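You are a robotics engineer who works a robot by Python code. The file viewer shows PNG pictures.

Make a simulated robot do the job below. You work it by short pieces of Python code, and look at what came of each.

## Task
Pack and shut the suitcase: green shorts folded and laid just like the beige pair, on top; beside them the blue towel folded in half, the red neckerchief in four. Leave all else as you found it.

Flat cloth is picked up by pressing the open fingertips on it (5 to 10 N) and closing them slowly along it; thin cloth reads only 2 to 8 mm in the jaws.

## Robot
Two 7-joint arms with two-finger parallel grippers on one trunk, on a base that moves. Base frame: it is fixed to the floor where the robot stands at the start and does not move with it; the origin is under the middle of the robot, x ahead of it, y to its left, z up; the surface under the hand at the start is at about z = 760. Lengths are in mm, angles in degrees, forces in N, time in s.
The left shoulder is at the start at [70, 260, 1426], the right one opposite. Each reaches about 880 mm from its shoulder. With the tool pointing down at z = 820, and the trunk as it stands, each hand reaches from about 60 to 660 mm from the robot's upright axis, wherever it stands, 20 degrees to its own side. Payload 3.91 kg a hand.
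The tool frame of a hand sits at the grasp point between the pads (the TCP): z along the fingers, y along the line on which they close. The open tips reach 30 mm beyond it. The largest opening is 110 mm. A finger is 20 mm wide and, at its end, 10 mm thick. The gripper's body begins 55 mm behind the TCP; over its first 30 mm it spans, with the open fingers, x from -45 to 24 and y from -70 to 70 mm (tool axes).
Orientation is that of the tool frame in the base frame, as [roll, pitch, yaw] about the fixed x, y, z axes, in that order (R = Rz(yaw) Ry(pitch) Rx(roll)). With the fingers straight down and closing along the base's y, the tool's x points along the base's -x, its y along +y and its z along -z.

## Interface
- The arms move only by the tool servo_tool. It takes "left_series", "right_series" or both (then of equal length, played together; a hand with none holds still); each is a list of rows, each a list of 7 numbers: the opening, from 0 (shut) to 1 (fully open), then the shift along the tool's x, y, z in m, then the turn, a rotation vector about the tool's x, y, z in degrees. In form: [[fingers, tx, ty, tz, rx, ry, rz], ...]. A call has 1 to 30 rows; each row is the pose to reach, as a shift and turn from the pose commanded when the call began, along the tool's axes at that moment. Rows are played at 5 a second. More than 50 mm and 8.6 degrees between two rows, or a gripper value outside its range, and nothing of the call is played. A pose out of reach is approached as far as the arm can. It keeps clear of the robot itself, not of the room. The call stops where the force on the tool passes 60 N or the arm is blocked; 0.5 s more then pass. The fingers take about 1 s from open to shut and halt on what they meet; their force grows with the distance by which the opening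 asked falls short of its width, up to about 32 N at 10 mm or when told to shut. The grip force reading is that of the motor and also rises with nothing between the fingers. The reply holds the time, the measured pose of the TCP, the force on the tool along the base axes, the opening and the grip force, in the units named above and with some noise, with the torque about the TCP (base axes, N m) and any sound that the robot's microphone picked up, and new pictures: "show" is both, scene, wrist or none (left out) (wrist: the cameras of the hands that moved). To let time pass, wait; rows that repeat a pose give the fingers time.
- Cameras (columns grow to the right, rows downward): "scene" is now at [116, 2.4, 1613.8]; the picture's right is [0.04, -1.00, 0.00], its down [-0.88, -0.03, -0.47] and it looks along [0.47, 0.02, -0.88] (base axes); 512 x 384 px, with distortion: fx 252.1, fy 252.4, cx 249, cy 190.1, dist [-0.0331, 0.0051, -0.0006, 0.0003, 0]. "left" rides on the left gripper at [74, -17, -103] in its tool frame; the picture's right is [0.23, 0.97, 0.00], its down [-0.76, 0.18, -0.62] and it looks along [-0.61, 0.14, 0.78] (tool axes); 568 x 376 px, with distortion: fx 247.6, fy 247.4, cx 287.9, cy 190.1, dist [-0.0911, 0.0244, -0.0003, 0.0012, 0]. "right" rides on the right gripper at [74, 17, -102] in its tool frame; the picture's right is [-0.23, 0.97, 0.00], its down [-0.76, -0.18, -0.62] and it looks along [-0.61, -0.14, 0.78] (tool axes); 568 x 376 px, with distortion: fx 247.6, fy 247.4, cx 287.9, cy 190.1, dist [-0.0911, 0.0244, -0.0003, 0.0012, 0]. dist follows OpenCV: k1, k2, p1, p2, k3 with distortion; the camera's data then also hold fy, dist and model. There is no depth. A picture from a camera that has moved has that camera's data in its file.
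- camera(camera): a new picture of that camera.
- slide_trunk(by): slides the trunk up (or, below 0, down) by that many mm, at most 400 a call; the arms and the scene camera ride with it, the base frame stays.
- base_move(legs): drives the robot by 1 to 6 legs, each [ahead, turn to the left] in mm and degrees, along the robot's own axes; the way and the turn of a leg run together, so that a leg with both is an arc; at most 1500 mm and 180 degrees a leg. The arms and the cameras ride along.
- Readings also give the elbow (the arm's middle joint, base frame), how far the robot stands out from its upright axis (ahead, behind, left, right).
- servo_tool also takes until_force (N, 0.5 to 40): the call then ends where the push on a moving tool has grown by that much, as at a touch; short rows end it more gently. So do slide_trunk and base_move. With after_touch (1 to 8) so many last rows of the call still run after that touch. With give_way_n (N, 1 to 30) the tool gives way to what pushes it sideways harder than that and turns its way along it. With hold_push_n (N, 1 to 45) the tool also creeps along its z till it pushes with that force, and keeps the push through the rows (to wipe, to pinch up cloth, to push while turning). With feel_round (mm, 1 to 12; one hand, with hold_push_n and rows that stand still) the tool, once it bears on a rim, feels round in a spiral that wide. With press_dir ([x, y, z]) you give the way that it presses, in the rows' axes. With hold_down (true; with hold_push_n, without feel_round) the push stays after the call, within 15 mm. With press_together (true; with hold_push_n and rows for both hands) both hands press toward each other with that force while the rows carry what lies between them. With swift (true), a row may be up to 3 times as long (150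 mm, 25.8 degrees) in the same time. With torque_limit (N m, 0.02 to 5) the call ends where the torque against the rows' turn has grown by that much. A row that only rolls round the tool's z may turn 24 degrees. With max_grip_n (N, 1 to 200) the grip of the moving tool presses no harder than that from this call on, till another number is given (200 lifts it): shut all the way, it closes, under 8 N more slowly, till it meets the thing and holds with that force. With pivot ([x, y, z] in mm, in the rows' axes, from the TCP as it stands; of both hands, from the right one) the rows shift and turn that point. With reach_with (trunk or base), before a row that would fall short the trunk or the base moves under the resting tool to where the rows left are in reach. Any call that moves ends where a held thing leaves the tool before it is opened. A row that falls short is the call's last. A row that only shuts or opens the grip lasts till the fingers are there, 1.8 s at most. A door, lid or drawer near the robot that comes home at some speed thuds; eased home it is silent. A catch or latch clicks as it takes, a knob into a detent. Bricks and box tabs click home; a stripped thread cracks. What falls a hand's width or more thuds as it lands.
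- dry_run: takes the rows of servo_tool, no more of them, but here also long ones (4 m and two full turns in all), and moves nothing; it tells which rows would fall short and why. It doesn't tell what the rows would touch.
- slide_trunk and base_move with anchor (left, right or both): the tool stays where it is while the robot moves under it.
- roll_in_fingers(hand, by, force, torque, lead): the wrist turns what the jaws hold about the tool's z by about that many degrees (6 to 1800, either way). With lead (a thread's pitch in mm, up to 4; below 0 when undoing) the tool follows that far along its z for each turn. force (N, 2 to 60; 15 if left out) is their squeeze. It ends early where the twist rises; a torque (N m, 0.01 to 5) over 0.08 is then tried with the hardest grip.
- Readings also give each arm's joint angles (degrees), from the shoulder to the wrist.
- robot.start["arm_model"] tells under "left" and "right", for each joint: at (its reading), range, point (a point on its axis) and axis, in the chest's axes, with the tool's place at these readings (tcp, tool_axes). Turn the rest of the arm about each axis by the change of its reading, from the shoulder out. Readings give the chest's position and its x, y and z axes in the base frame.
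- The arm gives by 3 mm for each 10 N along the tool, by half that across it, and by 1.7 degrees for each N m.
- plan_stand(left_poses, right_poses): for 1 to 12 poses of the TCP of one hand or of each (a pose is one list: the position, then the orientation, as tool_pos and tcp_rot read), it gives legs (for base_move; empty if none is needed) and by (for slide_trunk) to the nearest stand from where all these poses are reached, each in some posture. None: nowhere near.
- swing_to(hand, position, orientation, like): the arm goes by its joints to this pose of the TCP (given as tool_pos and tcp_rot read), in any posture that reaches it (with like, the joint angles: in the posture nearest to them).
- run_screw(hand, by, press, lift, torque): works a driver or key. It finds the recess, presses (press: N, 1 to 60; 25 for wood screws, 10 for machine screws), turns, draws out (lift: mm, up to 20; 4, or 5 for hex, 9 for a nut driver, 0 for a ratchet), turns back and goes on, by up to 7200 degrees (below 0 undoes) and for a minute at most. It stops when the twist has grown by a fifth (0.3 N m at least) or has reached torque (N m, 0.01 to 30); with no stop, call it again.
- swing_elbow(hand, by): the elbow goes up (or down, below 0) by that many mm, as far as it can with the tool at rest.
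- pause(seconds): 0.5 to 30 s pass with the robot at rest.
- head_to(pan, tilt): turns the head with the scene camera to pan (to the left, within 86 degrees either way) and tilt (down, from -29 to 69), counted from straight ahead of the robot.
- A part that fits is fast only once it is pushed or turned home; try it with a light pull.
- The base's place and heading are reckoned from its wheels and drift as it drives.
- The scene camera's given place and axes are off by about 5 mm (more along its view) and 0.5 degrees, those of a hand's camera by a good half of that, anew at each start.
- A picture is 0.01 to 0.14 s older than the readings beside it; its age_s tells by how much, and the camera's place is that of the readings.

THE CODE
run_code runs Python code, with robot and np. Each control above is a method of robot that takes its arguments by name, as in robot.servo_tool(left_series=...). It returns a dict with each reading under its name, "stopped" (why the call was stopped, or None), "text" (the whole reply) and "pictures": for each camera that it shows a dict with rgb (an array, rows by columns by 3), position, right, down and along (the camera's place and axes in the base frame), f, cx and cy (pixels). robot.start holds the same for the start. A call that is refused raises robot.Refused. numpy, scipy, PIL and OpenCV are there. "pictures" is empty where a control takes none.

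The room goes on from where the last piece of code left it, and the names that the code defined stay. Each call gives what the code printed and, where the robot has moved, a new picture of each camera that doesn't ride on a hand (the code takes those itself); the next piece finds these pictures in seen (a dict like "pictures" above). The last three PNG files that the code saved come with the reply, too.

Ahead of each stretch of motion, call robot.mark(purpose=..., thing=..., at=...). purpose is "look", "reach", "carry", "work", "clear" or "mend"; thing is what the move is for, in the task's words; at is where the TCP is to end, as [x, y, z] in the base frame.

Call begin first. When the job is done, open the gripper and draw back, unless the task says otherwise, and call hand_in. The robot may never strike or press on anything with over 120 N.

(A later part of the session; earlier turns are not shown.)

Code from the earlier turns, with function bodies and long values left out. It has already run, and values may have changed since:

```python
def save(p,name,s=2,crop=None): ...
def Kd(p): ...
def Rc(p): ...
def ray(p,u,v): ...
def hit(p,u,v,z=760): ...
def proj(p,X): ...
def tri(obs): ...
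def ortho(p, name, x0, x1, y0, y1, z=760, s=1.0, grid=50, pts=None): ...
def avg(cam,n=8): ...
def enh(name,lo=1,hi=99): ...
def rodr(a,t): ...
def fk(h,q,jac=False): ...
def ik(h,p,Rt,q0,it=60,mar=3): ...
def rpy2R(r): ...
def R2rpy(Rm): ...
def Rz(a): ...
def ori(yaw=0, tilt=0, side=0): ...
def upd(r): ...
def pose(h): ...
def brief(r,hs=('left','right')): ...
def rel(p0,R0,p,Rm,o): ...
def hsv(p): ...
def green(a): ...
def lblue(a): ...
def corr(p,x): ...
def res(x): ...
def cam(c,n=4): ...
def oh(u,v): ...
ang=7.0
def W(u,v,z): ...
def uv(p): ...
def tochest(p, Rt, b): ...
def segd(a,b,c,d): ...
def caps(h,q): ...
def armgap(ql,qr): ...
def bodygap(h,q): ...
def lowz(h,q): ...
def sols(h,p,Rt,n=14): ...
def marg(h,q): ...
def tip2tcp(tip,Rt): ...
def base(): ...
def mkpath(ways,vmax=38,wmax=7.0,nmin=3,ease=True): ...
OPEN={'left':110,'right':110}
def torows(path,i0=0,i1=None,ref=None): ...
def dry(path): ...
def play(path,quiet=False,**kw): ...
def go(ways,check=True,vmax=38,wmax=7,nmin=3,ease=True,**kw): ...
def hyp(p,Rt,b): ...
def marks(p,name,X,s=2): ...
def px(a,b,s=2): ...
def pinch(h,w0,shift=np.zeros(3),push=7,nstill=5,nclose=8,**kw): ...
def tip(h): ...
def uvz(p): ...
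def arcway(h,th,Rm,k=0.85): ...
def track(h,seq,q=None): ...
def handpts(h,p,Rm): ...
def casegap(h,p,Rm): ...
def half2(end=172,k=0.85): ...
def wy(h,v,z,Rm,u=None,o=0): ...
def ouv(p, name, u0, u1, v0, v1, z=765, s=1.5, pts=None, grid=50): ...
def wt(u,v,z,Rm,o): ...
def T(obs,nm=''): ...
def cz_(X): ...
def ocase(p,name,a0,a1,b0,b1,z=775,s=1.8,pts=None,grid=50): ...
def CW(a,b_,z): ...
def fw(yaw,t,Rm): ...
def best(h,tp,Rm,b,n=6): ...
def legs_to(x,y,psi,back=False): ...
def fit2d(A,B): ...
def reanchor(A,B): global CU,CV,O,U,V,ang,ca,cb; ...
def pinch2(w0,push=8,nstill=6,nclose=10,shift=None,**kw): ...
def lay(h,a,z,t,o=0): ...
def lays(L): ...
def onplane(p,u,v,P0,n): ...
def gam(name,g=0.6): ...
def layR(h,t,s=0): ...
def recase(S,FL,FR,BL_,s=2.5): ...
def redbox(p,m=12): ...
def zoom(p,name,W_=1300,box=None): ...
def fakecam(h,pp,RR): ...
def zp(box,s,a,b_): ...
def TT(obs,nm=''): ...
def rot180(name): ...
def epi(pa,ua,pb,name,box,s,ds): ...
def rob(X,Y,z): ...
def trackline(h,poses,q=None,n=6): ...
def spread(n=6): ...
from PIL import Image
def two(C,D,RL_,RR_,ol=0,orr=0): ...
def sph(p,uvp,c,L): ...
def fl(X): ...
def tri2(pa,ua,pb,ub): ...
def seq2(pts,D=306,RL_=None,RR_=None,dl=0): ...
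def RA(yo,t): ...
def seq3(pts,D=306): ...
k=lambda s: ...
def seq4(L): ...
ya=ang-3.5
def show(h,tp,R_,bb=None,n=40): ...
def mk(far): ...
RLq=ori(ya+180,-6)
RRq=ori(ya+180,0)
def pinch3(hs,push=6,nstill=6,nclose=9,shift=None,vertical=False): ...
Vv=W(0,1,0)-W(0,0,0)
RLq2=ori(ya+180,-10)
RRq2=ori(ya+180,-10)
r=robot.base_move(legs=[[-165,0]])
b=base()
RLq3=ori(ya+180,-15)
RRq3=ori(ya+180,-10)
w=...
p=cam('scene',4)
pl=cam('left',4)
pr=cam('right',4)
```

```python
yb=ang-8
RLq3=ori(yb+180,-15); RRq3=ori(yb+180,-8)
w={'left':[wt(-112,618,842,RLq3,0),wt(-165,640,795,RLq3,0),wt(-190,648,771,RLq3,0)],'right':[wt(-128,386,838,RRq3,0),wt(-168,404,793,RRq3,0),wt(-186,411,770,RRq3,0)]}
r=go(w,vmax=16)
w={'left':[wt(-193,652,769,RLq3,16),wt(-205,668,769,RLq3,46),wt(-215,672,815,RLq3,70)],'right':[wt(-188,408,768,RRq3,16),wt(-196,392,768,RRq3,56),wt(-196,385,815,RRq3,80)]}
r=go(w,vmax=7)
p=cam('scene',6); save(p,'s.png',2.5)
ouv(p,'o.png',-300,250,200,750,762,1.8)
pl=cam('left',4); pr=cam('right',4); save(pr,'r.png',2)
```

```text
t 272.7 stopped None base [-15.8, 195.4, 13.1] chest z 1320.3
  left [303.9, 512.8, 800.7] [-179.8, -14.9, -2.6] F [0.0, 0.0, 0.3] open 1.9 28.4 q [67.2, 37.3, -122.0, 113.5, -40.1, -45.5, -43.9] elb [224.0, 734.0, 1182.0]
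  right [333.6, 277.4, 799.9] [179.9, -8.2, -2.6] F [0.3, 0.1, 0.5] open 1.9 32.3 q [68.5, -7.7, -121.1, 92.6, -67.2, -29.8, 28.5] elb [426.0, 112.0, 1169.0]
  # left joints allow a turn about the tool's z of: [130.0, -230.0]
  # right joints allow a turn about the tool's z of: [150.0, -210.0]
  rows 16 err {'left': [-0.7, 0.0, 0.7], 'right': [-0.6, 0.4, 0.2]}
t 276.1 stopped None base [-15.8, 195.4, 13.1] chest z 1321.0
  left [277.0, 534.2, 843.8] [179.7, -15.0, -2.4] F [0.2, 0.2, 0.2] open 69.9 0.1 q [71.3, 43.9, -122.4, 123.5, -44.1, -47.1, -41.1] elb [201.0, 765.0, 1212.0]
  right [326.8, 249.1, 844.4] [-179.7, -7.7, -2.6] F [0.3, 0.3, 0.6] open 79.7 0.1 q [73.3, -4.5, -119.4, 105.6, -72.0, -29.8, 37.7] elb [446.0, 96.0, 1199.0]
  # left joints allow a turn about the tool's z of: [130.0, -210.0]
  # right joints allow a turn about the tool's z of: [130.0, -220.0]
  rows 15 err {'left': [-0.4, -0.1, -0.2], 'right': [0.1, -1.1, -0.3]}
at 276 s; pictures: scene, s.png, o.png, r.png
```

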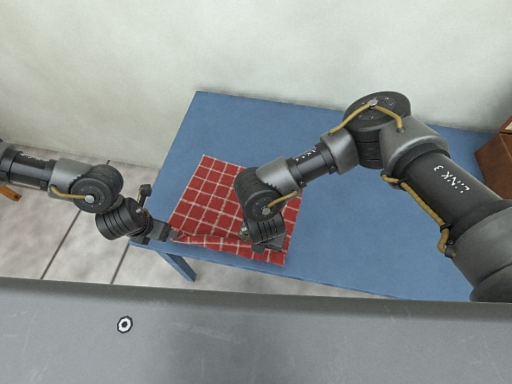

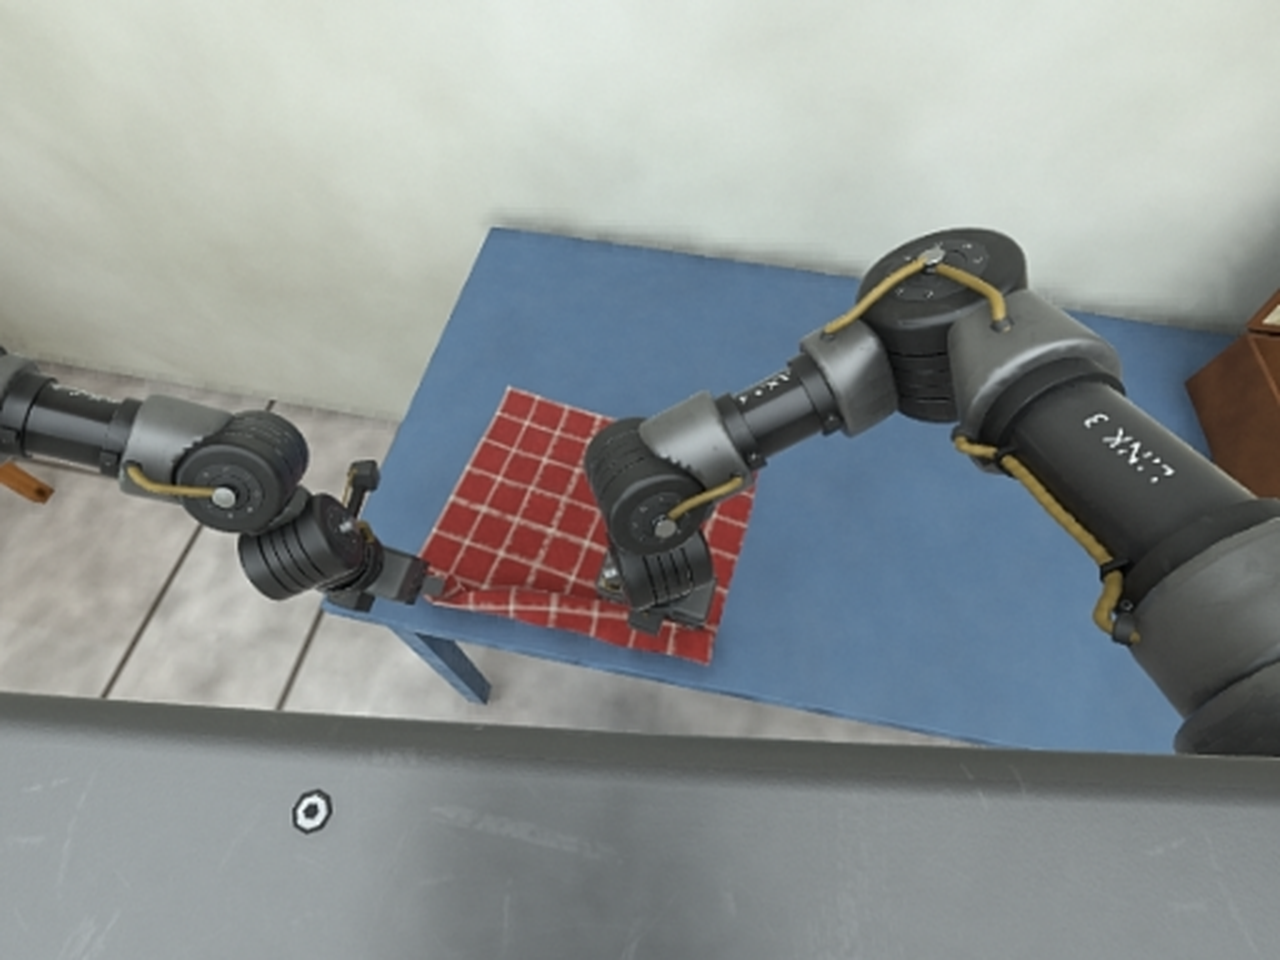

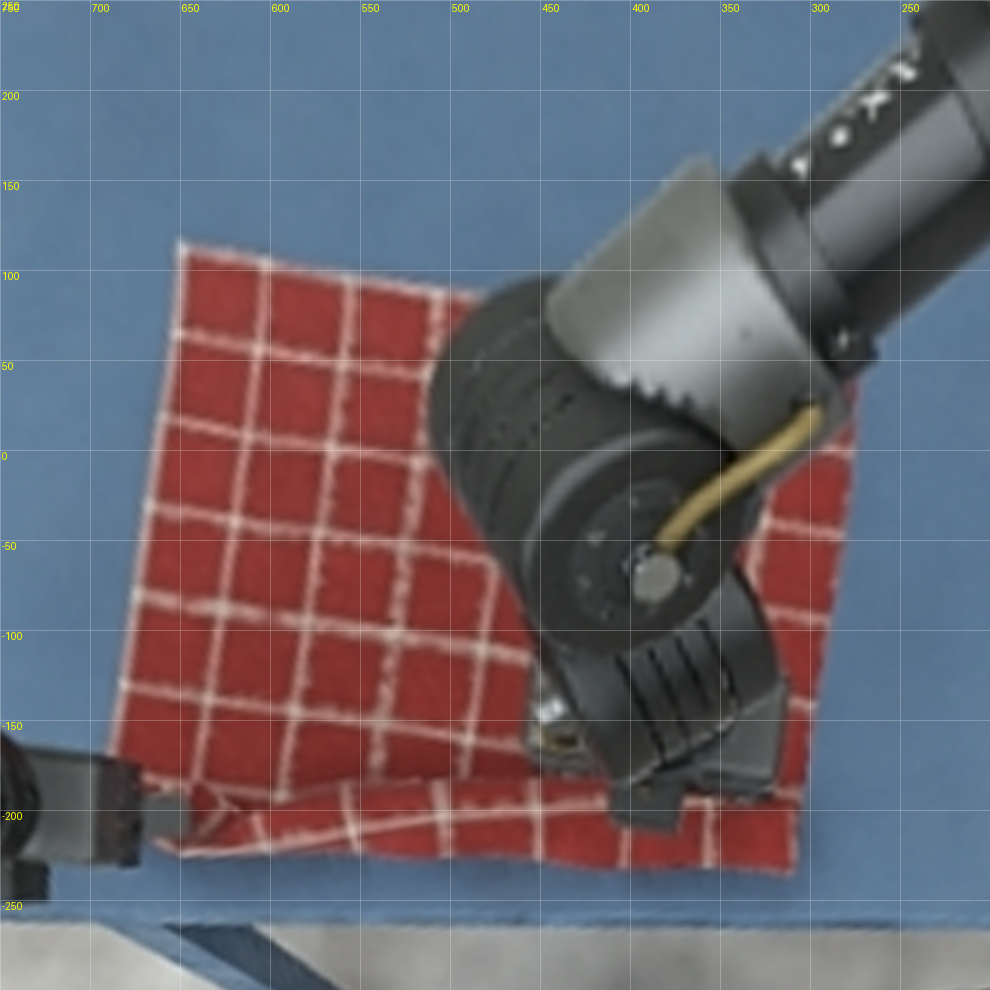

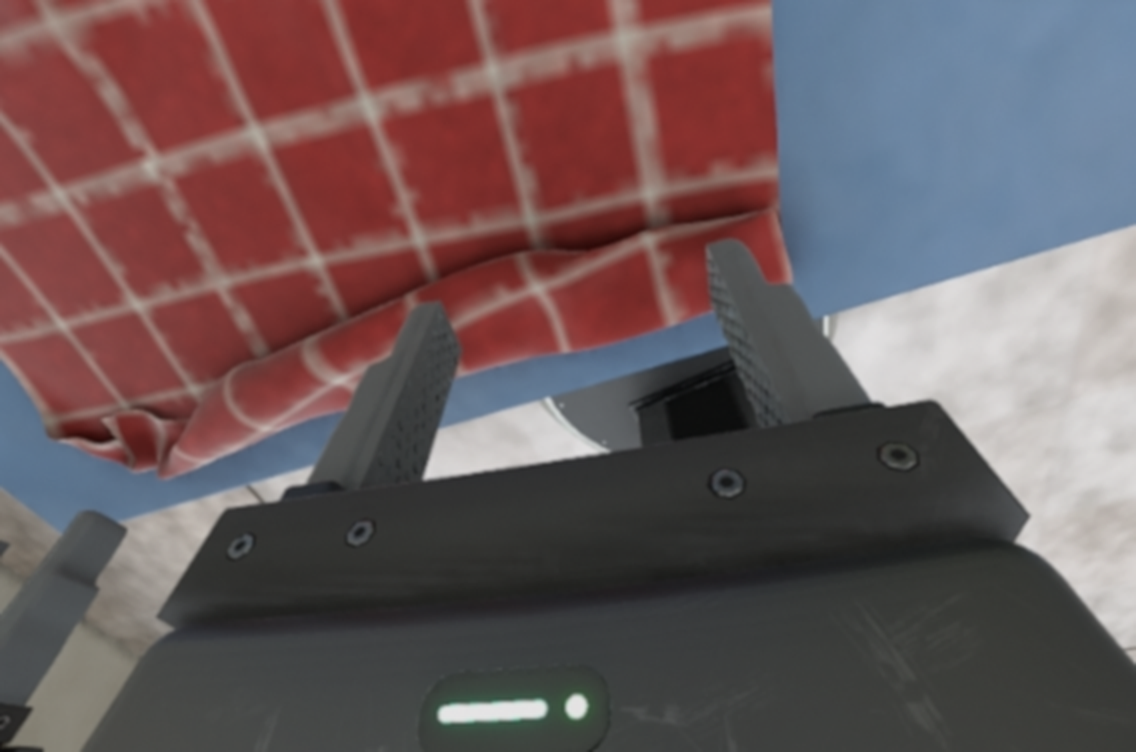

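```python
ouv(pr,'o2.png',-260,0,270,620,761,3,None,20)
# middle stripe from the scene picture
m1=np.array([-82,675.]); m2=np.array([-142,298.])
dl=(m1-m2)/np.linalg.norm(m1-m2); mc=(m1+m2)/2
th=np.degrees(np.arctan2(-dl[0],dl[1])); print(mc,dl,th)
y1=ang+th   # cloth forward axis, world yaw
def RLc(y,t=0): return fw(y,t,ori(y-90,0))
def RRc(y,t=0): return fw(y,t,ori(y+90,0))
print(np.round(RLc(0,20),2),np.round(RRc(0,20),2))
gl=mc+dl*125; gr=mc-dl*125
w={'left':[wt(gl[0]-30,gl[1]+20,825,RLc(y1),56),wt(*gl,776,RLc(y1),50)],'right':[wt(gr[0]-15,gr[1]+5,825,RRc(y1),56),wt(*gr,776,RRc(y1),50)]}
print(gl,gr,dry(mkpath(w,25,8)))
```

```text
[-112.   486.5] [0.15717311 0.98757107] -9.042851558026278
[[-0.    0.94  0.34]
 [ 1.    0.    0.  ]
 [-0.    0.34 -0.94]] [[-0.   -0.94  0.34]
 [-1.    0.    0.  ]
 [-0.   -0.34 -0.94]]
[-92.35336074 609.94638336] [-131.64663926  363.05361664] every row is in reach
at 276 s; pictures: scene, o2.png
```

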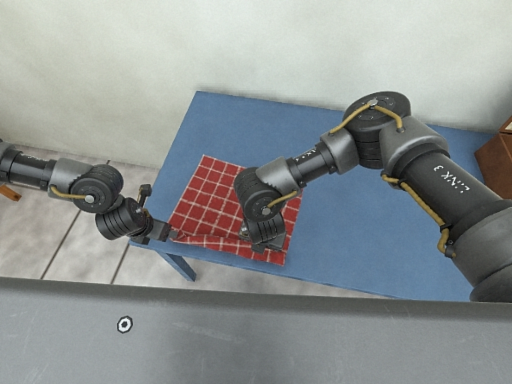

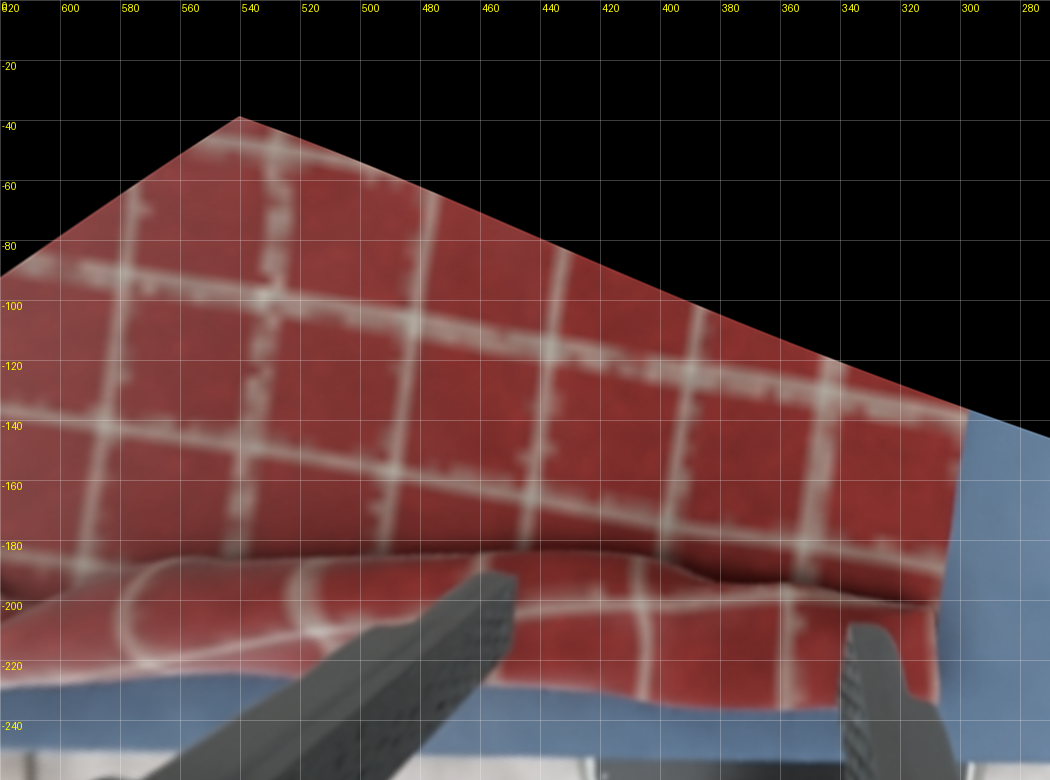

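```python
gl=np.array([-88.,610]); gr=np.array([-128.,363])
w={'left':[wt(gl[0]-30,gl[1]+20,822,RLc(y1),56),wt(*gl,774,RLc(y1),48)],'right':[wt(gr[0]-15,gr[1]+5,822,RRc(y1),56),wt(*gr,774,RRc(y1),48)]}
robot.mark(purpose="reach",thing="red neckerchief",at=[float(x) for x in w['right'][-1][0]])
r=go(w,vmax=25,wmax=8)
robot.mark(purpose="work",thing="red neckerchief",at=[float(x) for x in w['right'][-1][0]])
r=pinch3(('left','right'),6,5,10)
print(uvz(tip('left')),uvz(tip('right')))
pl=cam('left',4); pr=cam('right',4); save(pl,'l.png',2); save(pr,'r.png',2)
```

```text
t 280.0 stopped None base [-15.8, 195.4, 13.1] chest z 1320.7
  left [417.9, 483.4, 803.6] [-180.0, 0.0, 86.0] F [0.0, 0.3, -0.1] open 48.8 0.1 q [69.8, 20.9, -109.7, 83.0, -60.9, -15.5, 44.2] elb [298.0, 648.0, 1185.0]
  right [400.8, 234.8, 804.6] [-179.9, -0.2, -93.8] F [-0.3, 0.3, 0.4] open 48.8 0.0 q [68.9, 5.6, -113.2, 88.7, -64.4, -20.5, 99.8] elb [455.0, 31.0, 1173.0]
  # left joints allow a turn about the tool's z of: [230.0, -140.0]
  # right joints allow a turn about the tool's z of: [80.0, -290.0]
  rows 17 err {'left': [0.5, -0.7, -0.4], 'right': [0.2, 0.4, 0.6]}
t 293.9 stopped None base [-15.8, 195.3, 13.1] chest z 1320.6
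  left [417.4, 483.2, 791.0] [-180.0, 0.1, 85.9] F [-1.4, 0.2, 5.3] open 1.9 20.1 q [68.3, 20.4, -109.6, 80.7, -59.7, -15.7, 42.3] elb [296.0, 644.0, 1176.0]
  right [400.0, 234.6, 791.3] [-179.8, -0.1, -93.7] F [-0.8, 0.7, 5.3] open 1.9 20.5 q [67.3, 5.4, -113.5, 86.4, -63.1, -21.1, 97.7] elb [451.0, 32.0, 1163.0]
  # left joints allow a turn about the tool's z of: [230.0, -140.0]
  # right joints allow a turn about the tool's z of: [80.0, -280.0]
[-88.1 609.1 761. ] [-128.5  363.2  761.3]
at 294 s; pictures: scene, l.png, r.png
```

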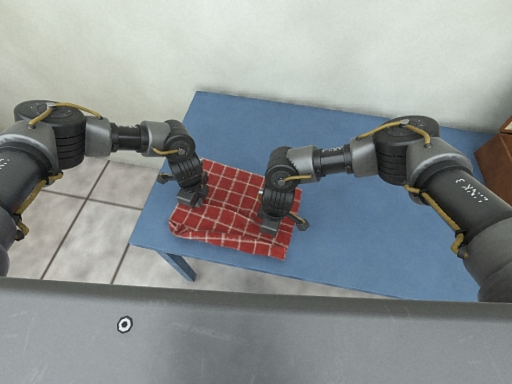

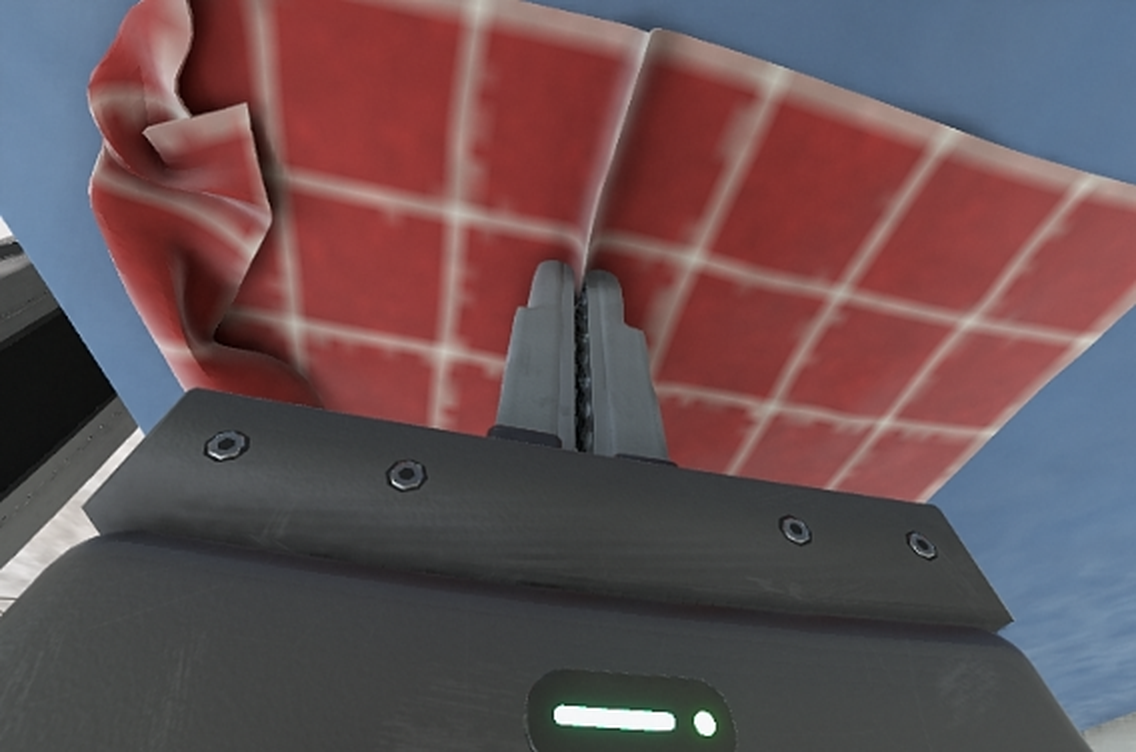

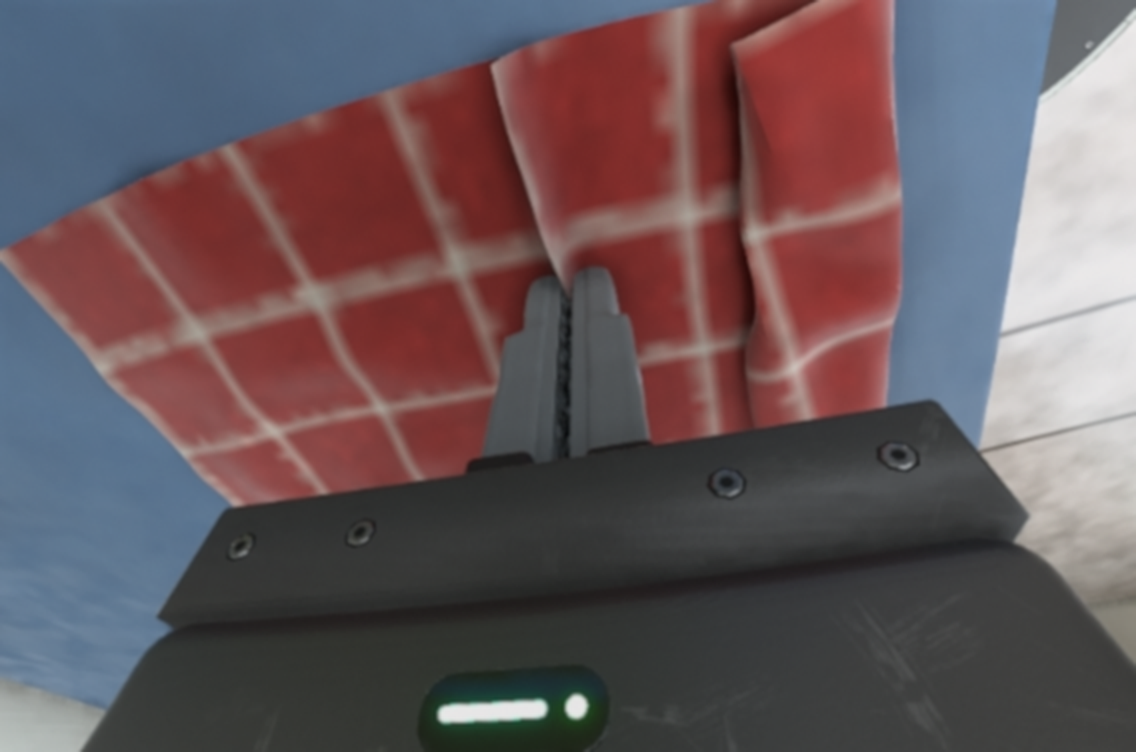

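```python
def pair(cu,cv,h,y,t=0,D=250,o=0):
    a_=np.radians(y-ang); d=np.array([-np.sin(a_),np.cos(a_)])
    c=np.array([cu,cv],float)
    return wt(*(c+d*D/2),760+h,RLc(y,t),o), wt(*(c-d*D/2),760+h,RRc(y,t),o)
def pairs(L):
    q=[pair(*x) for x in L]
    return {'left':[a for a,_ in q],'right':[c for _,c in q]}
w=pairs([(-108,486.5,30,y1,0,250),(-95,480,140,y1,0,251),(-60,465,235,y1-5,5,251)])
robot.mark(purpose="work",thing="red neckerchief",at=[float(x) for x in w['right'][-1][0]])
r=go(w,vmax=24)
p=cam('scene',6); save(p,'s.png',2.5)
pl=cam('left',4); pr=cam('right',4); save(pl,'l.png',2); save(pr,'r.png',2)
```

```text
t 297.0 stopped None base [-15.8, 195.3, 13.1] chest z 1320.3
  left [474.6, 466.3, 1022.7] [174.9, -0.2, 81.4] F [-0.2, 0.1, 0.0] open 1.9 20.0 q [95.8, 21.1, -106.7, 98.4, -72.0, -1.1, 55.2] elb [322.0, 655.0, 1349.0]
  right [438.0, 219.2, 1022.7] [-175.0, -0.1, -99.0] F [0.8, 1.0, 0.4] open 1.9 20.1 q [101.8, 8.1, -113.8, 113.7, -68.3, -1.8, 125.9] elb [482.0, 21.0, 1385.0]
  # left joints allow a turn about the tool's z of: [240.0, -120.0]
  # right joints allow a turn about the tool's z of: [40.0, -300.0]
  rows 13 err {'left': [-0.6, -0.4, -2.2], 'right': [0.8, 0.6, -2.2]}
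at 298 s; pictures: scene, s.png, l.png, r.png
```

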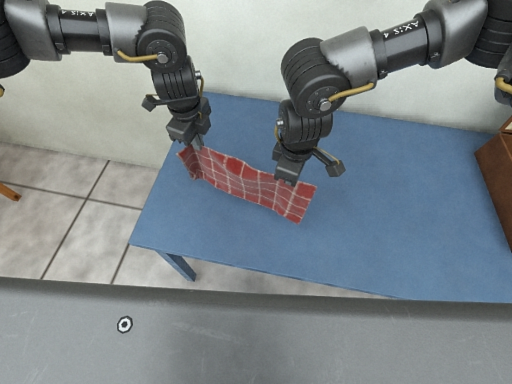

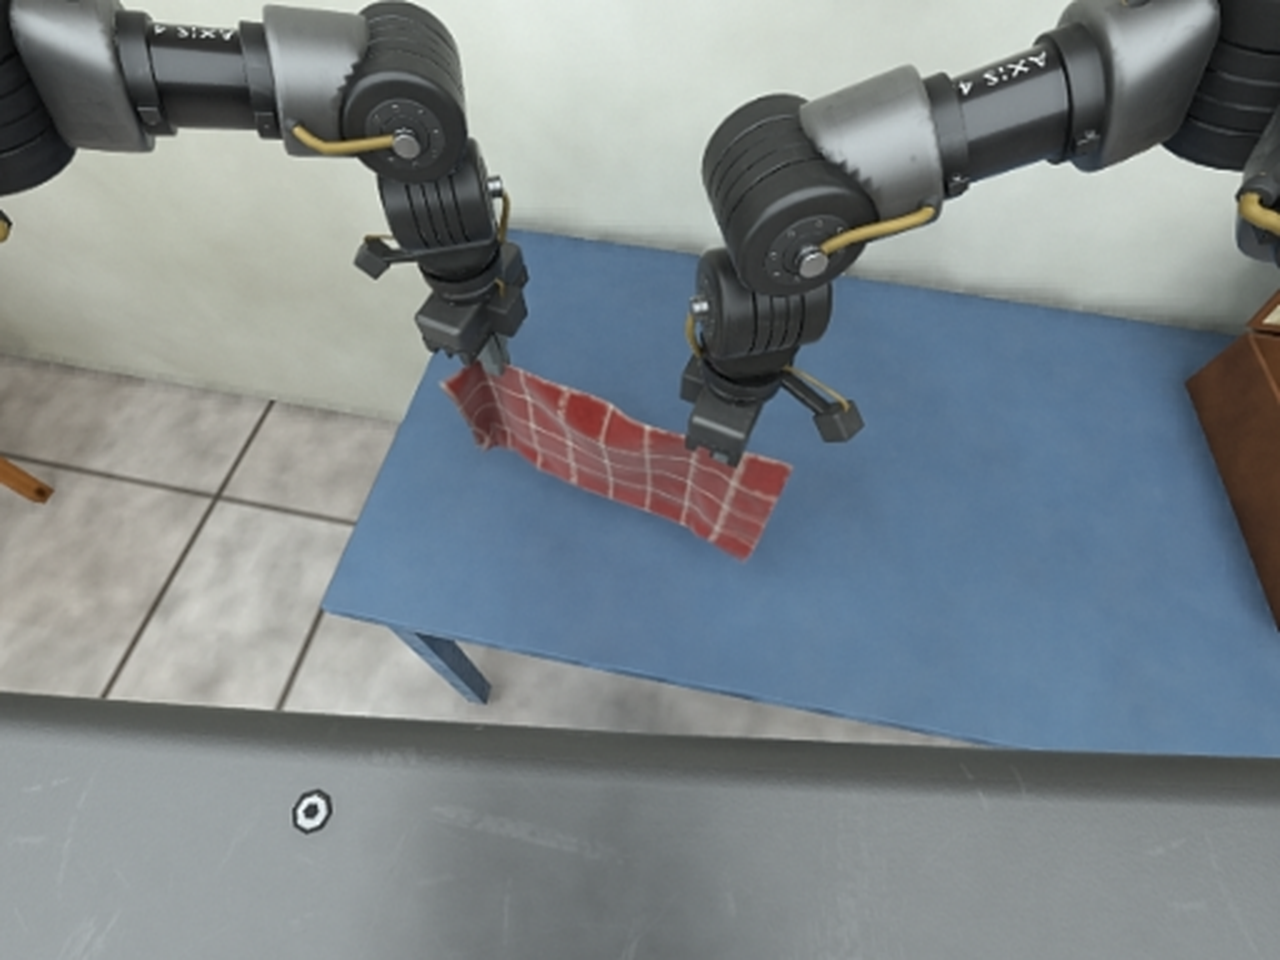

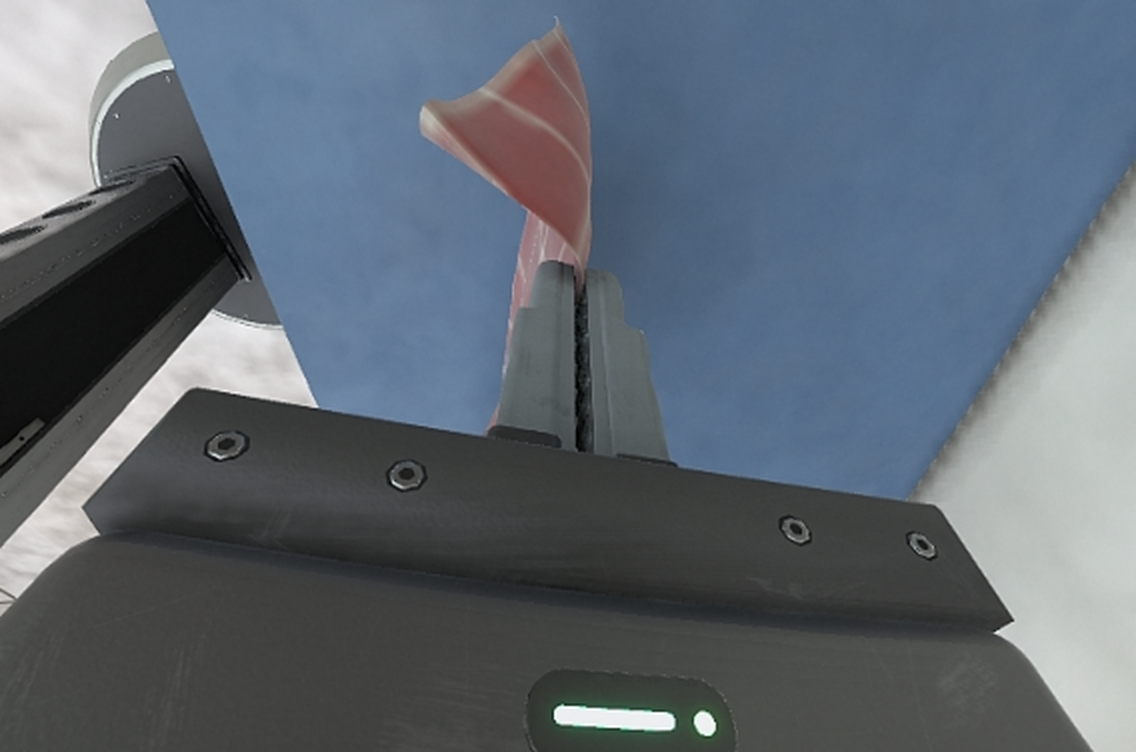

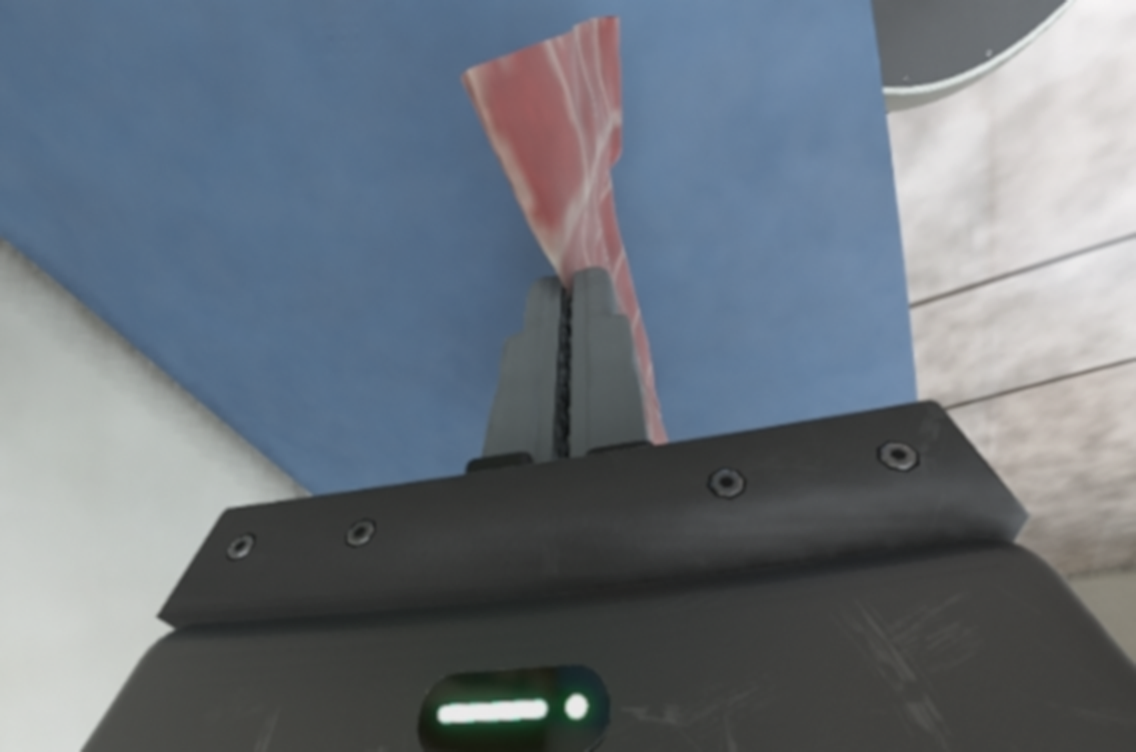

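```python
p=cam('scene',10)
im=Image.fromarray(p['rgb'].astype(np.uint8)).crop((168,130,328,235)).resize((1440,945),Image.BICUBIC); im.save('z.png')
im=Image.fromarray(pl['rgb'].astype(np.uint8)).crop((190,0,350,160)).resize((960,960),Image.BICUBIC); im.save('l.png')
for nm,L in (('far',[(-30,450,225,y1-12,5,251),(20,405,176,y1-22,5,251),(-20,428,166,y1-22,0,251),(-75,460,125,y1-22,-10,251),(-115,485,60,y1-22,-20,251),(-132,495,10,y1-22,-28,251)]),):
    print(dry(mkpath(pairs(L),20,7)))
```

```text
left hand would fall short: row 23, 24 (row 23: joint 3 at its end (1 is at the shoulder); short by 6.0 mm and 1.0 degrees; another posture of the arm reaches the last pose; with reach_with the robot looks for a place from which the rows are in reach)
at 298 s; pictures: scene, z.png, l.png
```

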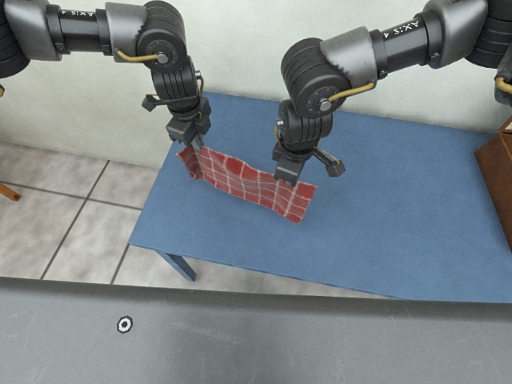

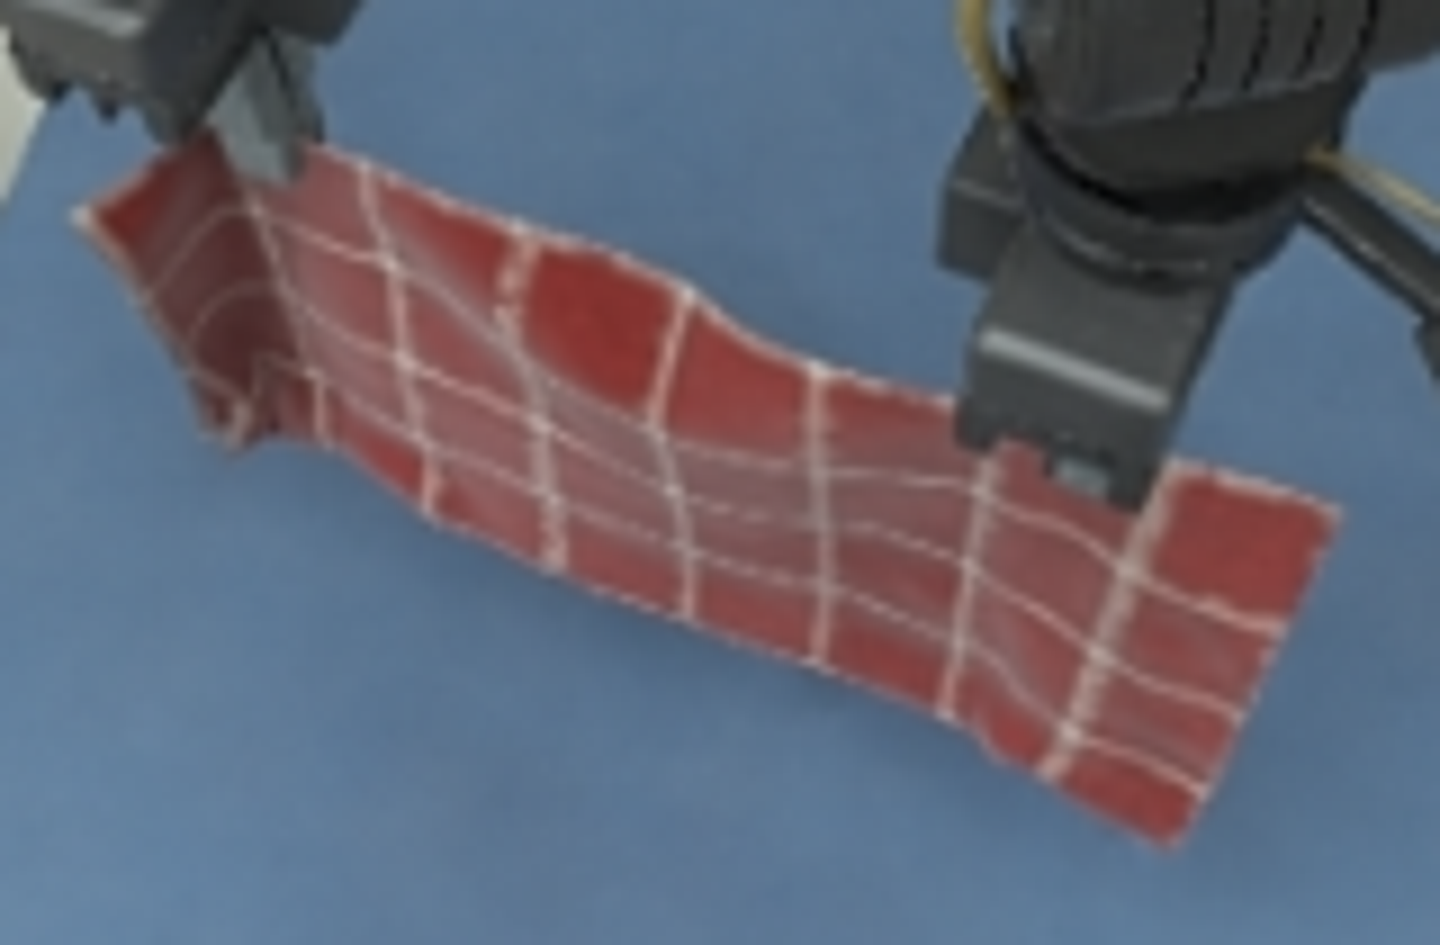

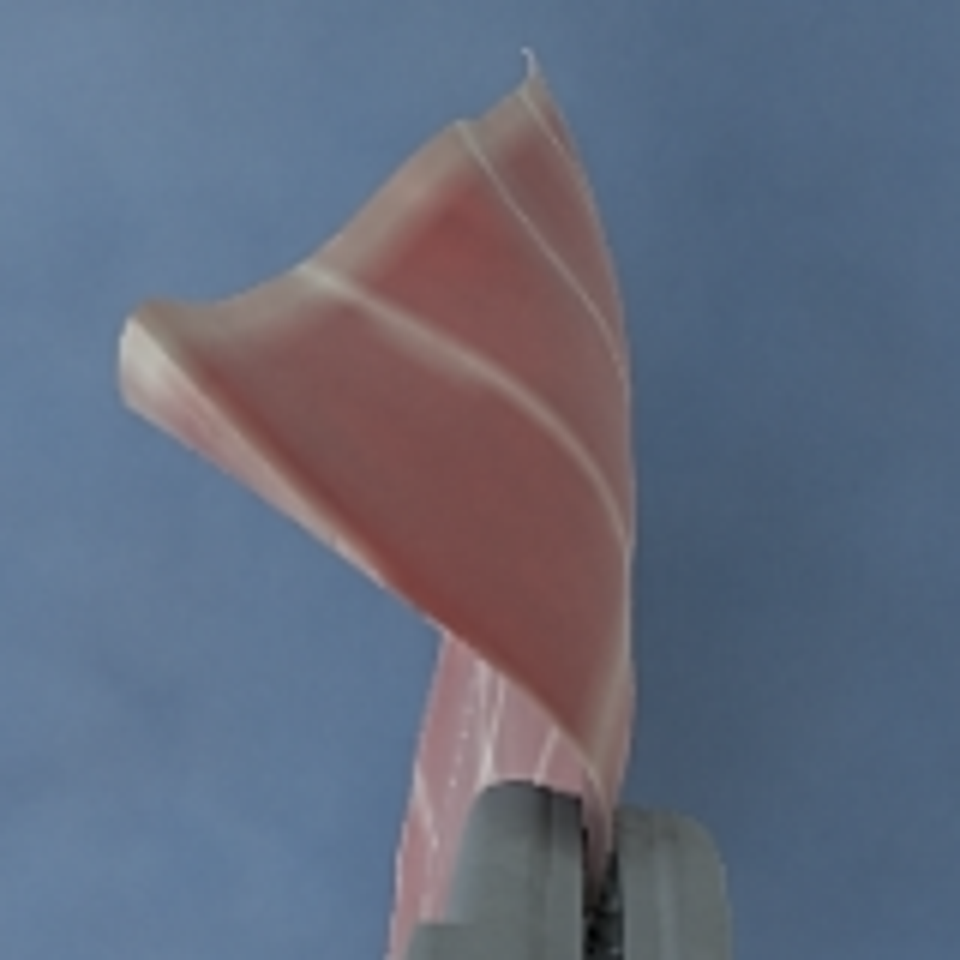

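```python
def laypath(c0,y,lean,D=251):
    a_=np.radians(y-ang); f=np.array([np.cos(a_),np.sin(a_)])
    prof=[(-3,205,0),(0,184,0),(25,165,.1),(65,135,.3),(110,95,.55),(155,50,.8),(198,9,1)]
    return [(*(np.array(c0)+f*s),h,y,-lean*k_,D) for s,h,k_ in prof]
print(b,uv(np.array([b[0],b[1],0])))
for rel_ in (-25,-35,-45):
    y=b[2]+rel_
    a_=np.radians(y-ang); d=np.array([-np.sin(a_),np.cos(a_)])
    u0=-245+190*abs(d[0])
    for v0 in (470,520):
        for lean in (20,10):
            L=laypath((u0,v0),y,lean)
            print(rel_,round(u0),v0,lean,dry(mkpath(pairs(L),20,7))[:170])
```

```text
(-15.8, 195.3, 13.1, 1320.3) [-546.20783453  362.79215794]
-25 -189 470 20 left hand would fall short: row 26, 27, 28, 29, 30 (row 26: joint 3 at its end (1 is at the shoulder); short by 15.0 mm and 1.0 degrees; the last pose is in reach with th
-25 -189 470 10 left hand would fall short: row 28, 29, 30 (row 28: joint 3 at its end (1 is at the shoulder); short by 8.0 mm and 0.0 degrees; another posture of the arm reaches the las
-25 -189 520 20 left hand would fall short: row 26, 27, 28, 29, 30 (row 26: joint 3 at its end (1 is at the shoulder); short by 11.0 mm and 1.0 degrees; the last pose is in reach with th
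-25 -189 520 10 left hand would fall short: row 29, 30 (row 29: joint 3 at its end (1 is at the shoulder); short by 13.0 mm and 1.0 degrees; another posture of the arm reaches the last p
-35 -158 470 20 left hand would fall short: row 23, 24, 25, 26, 27, 28, 29 (row 23: joint 3 at its end (1 is at the shoulder); short by 18.0 mm and 1.0 degrees; the last pose is in reach
-35 -158 470 10 left hand would fall short: row 24, 25, 26, 27, 28 (row 24: joint 3 at its end (1 is at the shoulder); short by 15.0 mm and 1.0 degrees; the last pose is in reach with th
-35 -158 520 20 left hand would fall short: row 24, 25, 26, 27, 28, 29, 30 (row 24: joint 3 at its end (1 is at the shoulder); short by 13.0 mm and 1.0 degrees; the last pose is in reach
-35 -158 520 10 left hand would fall short: row 26, 27, 28, 29, 30 (row 26: joint 3 at its end (1 is at the shoulder); short by 9.0 mm and 1.0 degrees; the last pose is in reach with the
-45 -130 470 20 left hand would fall short: row 20, 21, 22, 23, 24, 25, 26, 27, 28 (row 20: joint 3 at its end (1 is at the shoulder); short by 15.0 mm and 1.0 degrees; no clear posture 
-45 -130 470 10 left hand would fall short: row 21, 22, 23, 24, 25, 26, 27 (row 21: joint 3 at its end (1 is at the shoulder); short by 17.0 mm and 1.0 degrees; the last pose is in reach
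-45 -130 520 20 left hand would fall short: row 22, 23, 24, 25, 26, 27, 28, 29, 30 (row 22: joint 3 at its end (1 is at the shoulder); short by 13.0 mm and 1.0 degrees; no clear posture 
-45 -130 520 10 left hand would fall short: row 24, 25, 26, 27, 28, 29, 30 (row 24: joint 3 at its end (1 is at the shoulder); short by 11.0 mm and 0.0 degrees; the last pose is in reach
at 298 s; pictures: scene
```

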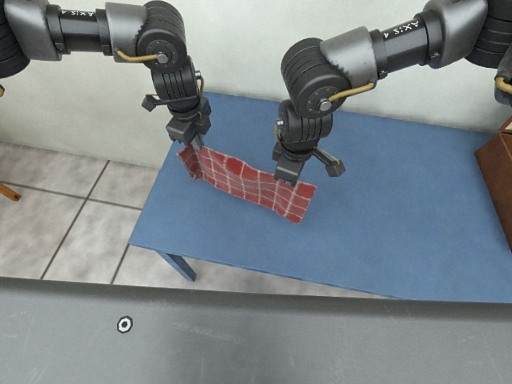

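```python
def up(L,dz): return [(x[0],x[1],x[2]+dz,*x[3:]) for x in L]
for dz in (60,110):
  for rel_ in (-30,-38):
    y=b[2]+rel_
    a_=np.radians(y-ang); d=np.array([-np.sin(a_),np.cos(a_)])
    u0=-245+190*abs(d[0])
    for v0 in (480,540):
        for lean in (18,):
            L=up(laypath((u0,v0),y,lean),dz)
            print(dz,rel_,round(u0),v0,lean,dry(mkpath(pairs(L),22,7))[:330])
```

```text
60 -30 -173 480 18 left hand would fall short: row 24, 25, 26, 27, 28 (row 24: joint 3 at its end (1 is at the shoulder); short by 5.0 mm and 0.0 degrees; the last pose is in reach with the trunk moved by -50.0 mm; with reach_with the robot looks for a place from which the rows are in reach)
60 -30 -173 540 18 left hand would fall short: row 27, 28, 29, 30 (row 27: joint 3 at its end (1 is at the shoulder); short by 15.0 mm and 1.0 degrees; the last pose is in reach with the trunk moved by -50.0 mm; with reach_with the robot looks for a place from which the rows are in reach)
60 -38 -149 480 18 left hand would fall short: row 22, 23, 24, 25, 26, 27 (row 22: joint 3 at its end (1 is at the shoulder); short by 16.0 mm and 1.0 degrees; the last pose is in reach with the trunk moved by -150.0 mm; with reach_with the robot looks for a place from which the rows are in reach)
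60 -38 -149 540 18 left hand would fall short: row 25, 26, 27, 28, 29, 30 (row 25: joint 3 at its end (1 is at the shoulder); short by 9.0 mm and 1.0 degrees; the last pose is in reach with the trunk moved by -100.0 mm; with reach_with the robot looks for a place from which the rows are in reach)
110 -30 -173 480 18 left hand would fall short: row 27, 28, 29, 30 (row 27: joint 3 at its end (1 is at the shoulder); short by 14.0 mm and 1.0 degrees; another posture of the arm reaches the last pose; with reach_with the robot looks for a place from which the rows are in reach)
110 -30 -173 540 18 left hand would fall short: row 27, 28, 29, 30 (row 27: joint 3 at its end (1 is at the shoulder); short by 7.0 mm and 0.0 degrees; another posture of the arm reaches the last pose; with reach_with the robot looks for a place from which the rows are in reach)
110 -38 -149 480 18 left hand would fall short: row 25, 26, 27, 28, 29, 30 (row 25: joint 3 at its end (1 is at the shoulder); short by 15.0 mm and 1.0 degrees; the last pose is in reach with the trunk moved by -100.0 mm; with reach_with the robot looks for a place from which the rows are in reach)
110 -38 -149 540 18 left hand would fall short: row 26, 27, 28, 29, 30 (row 26: joint 3 at its end (1 is at the shoulder); short by 6.0 mm and 0.0 degrees; the last pose is in reach with the trunk moved by -50.0 mm; with reach_with the robot looks for a place from which the rows are in reach)
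at 298 s; pictures: scene
```

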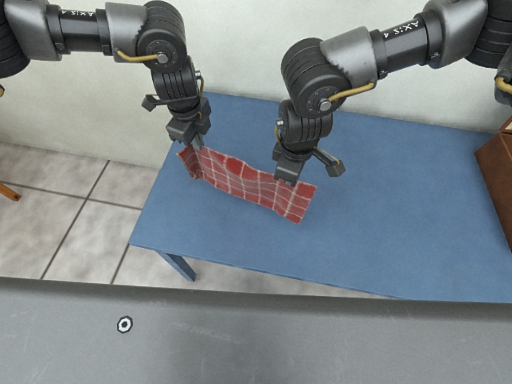

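```python
for dz in (0,45):
  for rel_ in (-30,-38):
    y=b[2]+rel_
    a_=np.radians(y-ang); d=np.array([-np.sin(a_),np.cos(a_)]); f=np.array([np.cos(a_),np.sin(a_)])
    u0=-245+190*abs(d[0])
    for v0 in (500,545):
            L=laypath((u0,v0),y,0); L.append((L[-1][0]+25*f[0],L[-1][1]+25*f[1],9,y,0,251))
            print(dz,rel_,round(u0),v0,dry(mkpath(pairs(up(L,dz)),24,7))[:200])
```

```text
0 -30 -173 500 left hand would fall short: row 24, 25 (row 24: joint 3 at its end (1 is at the shoulder); short by 14.0 mm and 0.0 degrees; another posture of the arm reaches the last pose; with reach_with the robot
0 -30 -173 545 left hand would fall short: row 26, 27 (row 26: joint 3 at its end (1 is at the shoulder); short by 7.0 mm and 0.0 degrees; another posture of the arm reaches the last pose; with reach_with the robot 
0 -38 -149 500 left hand would fall short: row 21, 22, 23, 24 (row 21: joint 3 at its end (1 is at the shoulder); short by 14.0 mm and 0.0 degrees; the last pose is in reach with the trunk moved by -100.0 mm; with r
0 -38 -149 545 left hand would fall short: row 24, 25, 26, 27 (row 24: joint 3 at its end (1 is at the shoulder); short by 9.0 mm and 0.0 degrees; the last pose is in reach with the trunk moved by -50.0 mm; with rea
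45 -30 -173 500 every row is in reach
45 -30 -173 545 every row is in reach
45 -38 -149 500 left hand would fall short: row 23, 24, 25 (row 23: joint 3 at its end (1 is at the shoulder); short by 12.0 mm and 0.0 degrees; the last pose is in reach with the trunk moved by -50.0 mm; with reach_
45 -38 -149 545 left hand would fall short: row 25, 26, 27 (row 25: joint 3 at its end (1 is at the shoulder); short by 5.0 mm and 0.0 degrees; another posture of the arm reaches the last pose; with reach_with the ro
at 298 s; pictures: scene
```

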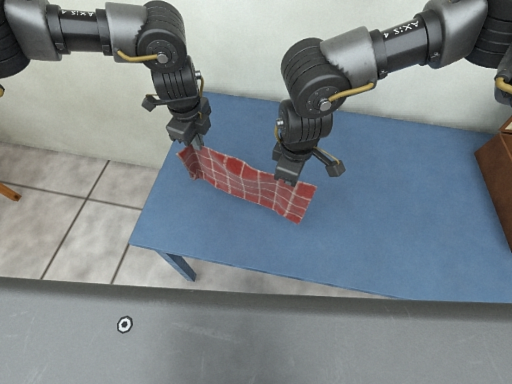

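```python
y2=b[2]-30; a_=np.radians(y2-ang); d2=np.array([-np.sin(a_),np.cos(a_)]); f2=np.array([np.cos(a_),np.sin(a_)])
c0=np.array([-170.,505])
L=laypath(c0,y2,0)
wfin=pairs(L[-1:])
robot.mark(purpose="work",thing="red neckerchief",at=[float(x) for x in wfin['right'][-1][0]])
r=go(pairs([(*c0,248,y2,0,251)]),vmax=20)
r=robot.slide_trunk(by=-58); upd(r); b=base()
print(uvz(tip('left')),uvz(tip('right')))
p0_=cam('scene',4); save(p0_,'s0.png',2.5)
r=go(pairs(L[2:]),vmax=15)
p=cam('scene',6); save(p,'s.png',2.5)
ouv(p,'o.png',-280,170,220,740,763,1.9)
pl=cam('left',4); pr=cam('right',4)
```

```text
t 300.1 stopped None base [-15.8, 195.4, 13.1] chest z 1320.8
  left [382.4, 492.4, 1037.7] [-180.0, -0.1, 73.1] F [-0.2, 0.2, -0.6] open 1.9 19.5 q [103.5, 27.7, -114.7, 118.4, -68.4, 2.1, 58.3] elb [292.0, 691.0, 1390.0]
  right [309.7, 251.1, 1037.9] [180.0, 0.1, -106.7] F [0.1, 0.0, 0.3] open 1.9 20.5 q [101.1, -3.0, -106.1, 127.1, -70.0, -1.0, 158.3] elb [463.0, 93.0, 1385.0]
  # left joints allow a turn about the tool's z of: [230.0, -110.0]
  # right joints allow a turn about the tool's z of: [10.0, -330.0]
  rows 9 err {'left': [0.4, 0.4, -0.3], 'right': [0.6, -0.7, -0.1]}
[-122.8  621.6  950.1] [-218.1  388.3  950.1]
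t 307.1 stopped None base [-15.8, 195.4, 13.1] chest z 1263.7
  left [572.4, 433.6, 798.7] [-180.0, 0.0, 73.0] F [-0.3, 0.3, -0.1] open 1.9 19.7 q [78.9, -6.1, -128.7, 38.8, -56.1, 20.1, 24.8] elb [362.0, 487.0, 1173.0]
  right [499.4, 193.6, 798.7] [179.9, 0.1, -107.2] F [0.0, 0.1, 0.5] open 1.9 20.8 q [83.1, 10.3, -123.5, 86.3, -54.9, -4.6, 106.9] elb [485.0, 3.0, 1202.0]
  # left joints allow a turn about the tool's z of: [210.0, -190.0]
  # right joints allow a turn about the tool's z of: [70.0, -290.0]
  rows 22 err {'left': [0.9, -0.8, -0.3], 'right': [0.9, -0.7, -0.3]}
at 307 s; pictures: scene, s0.png, s.png, o.png
```

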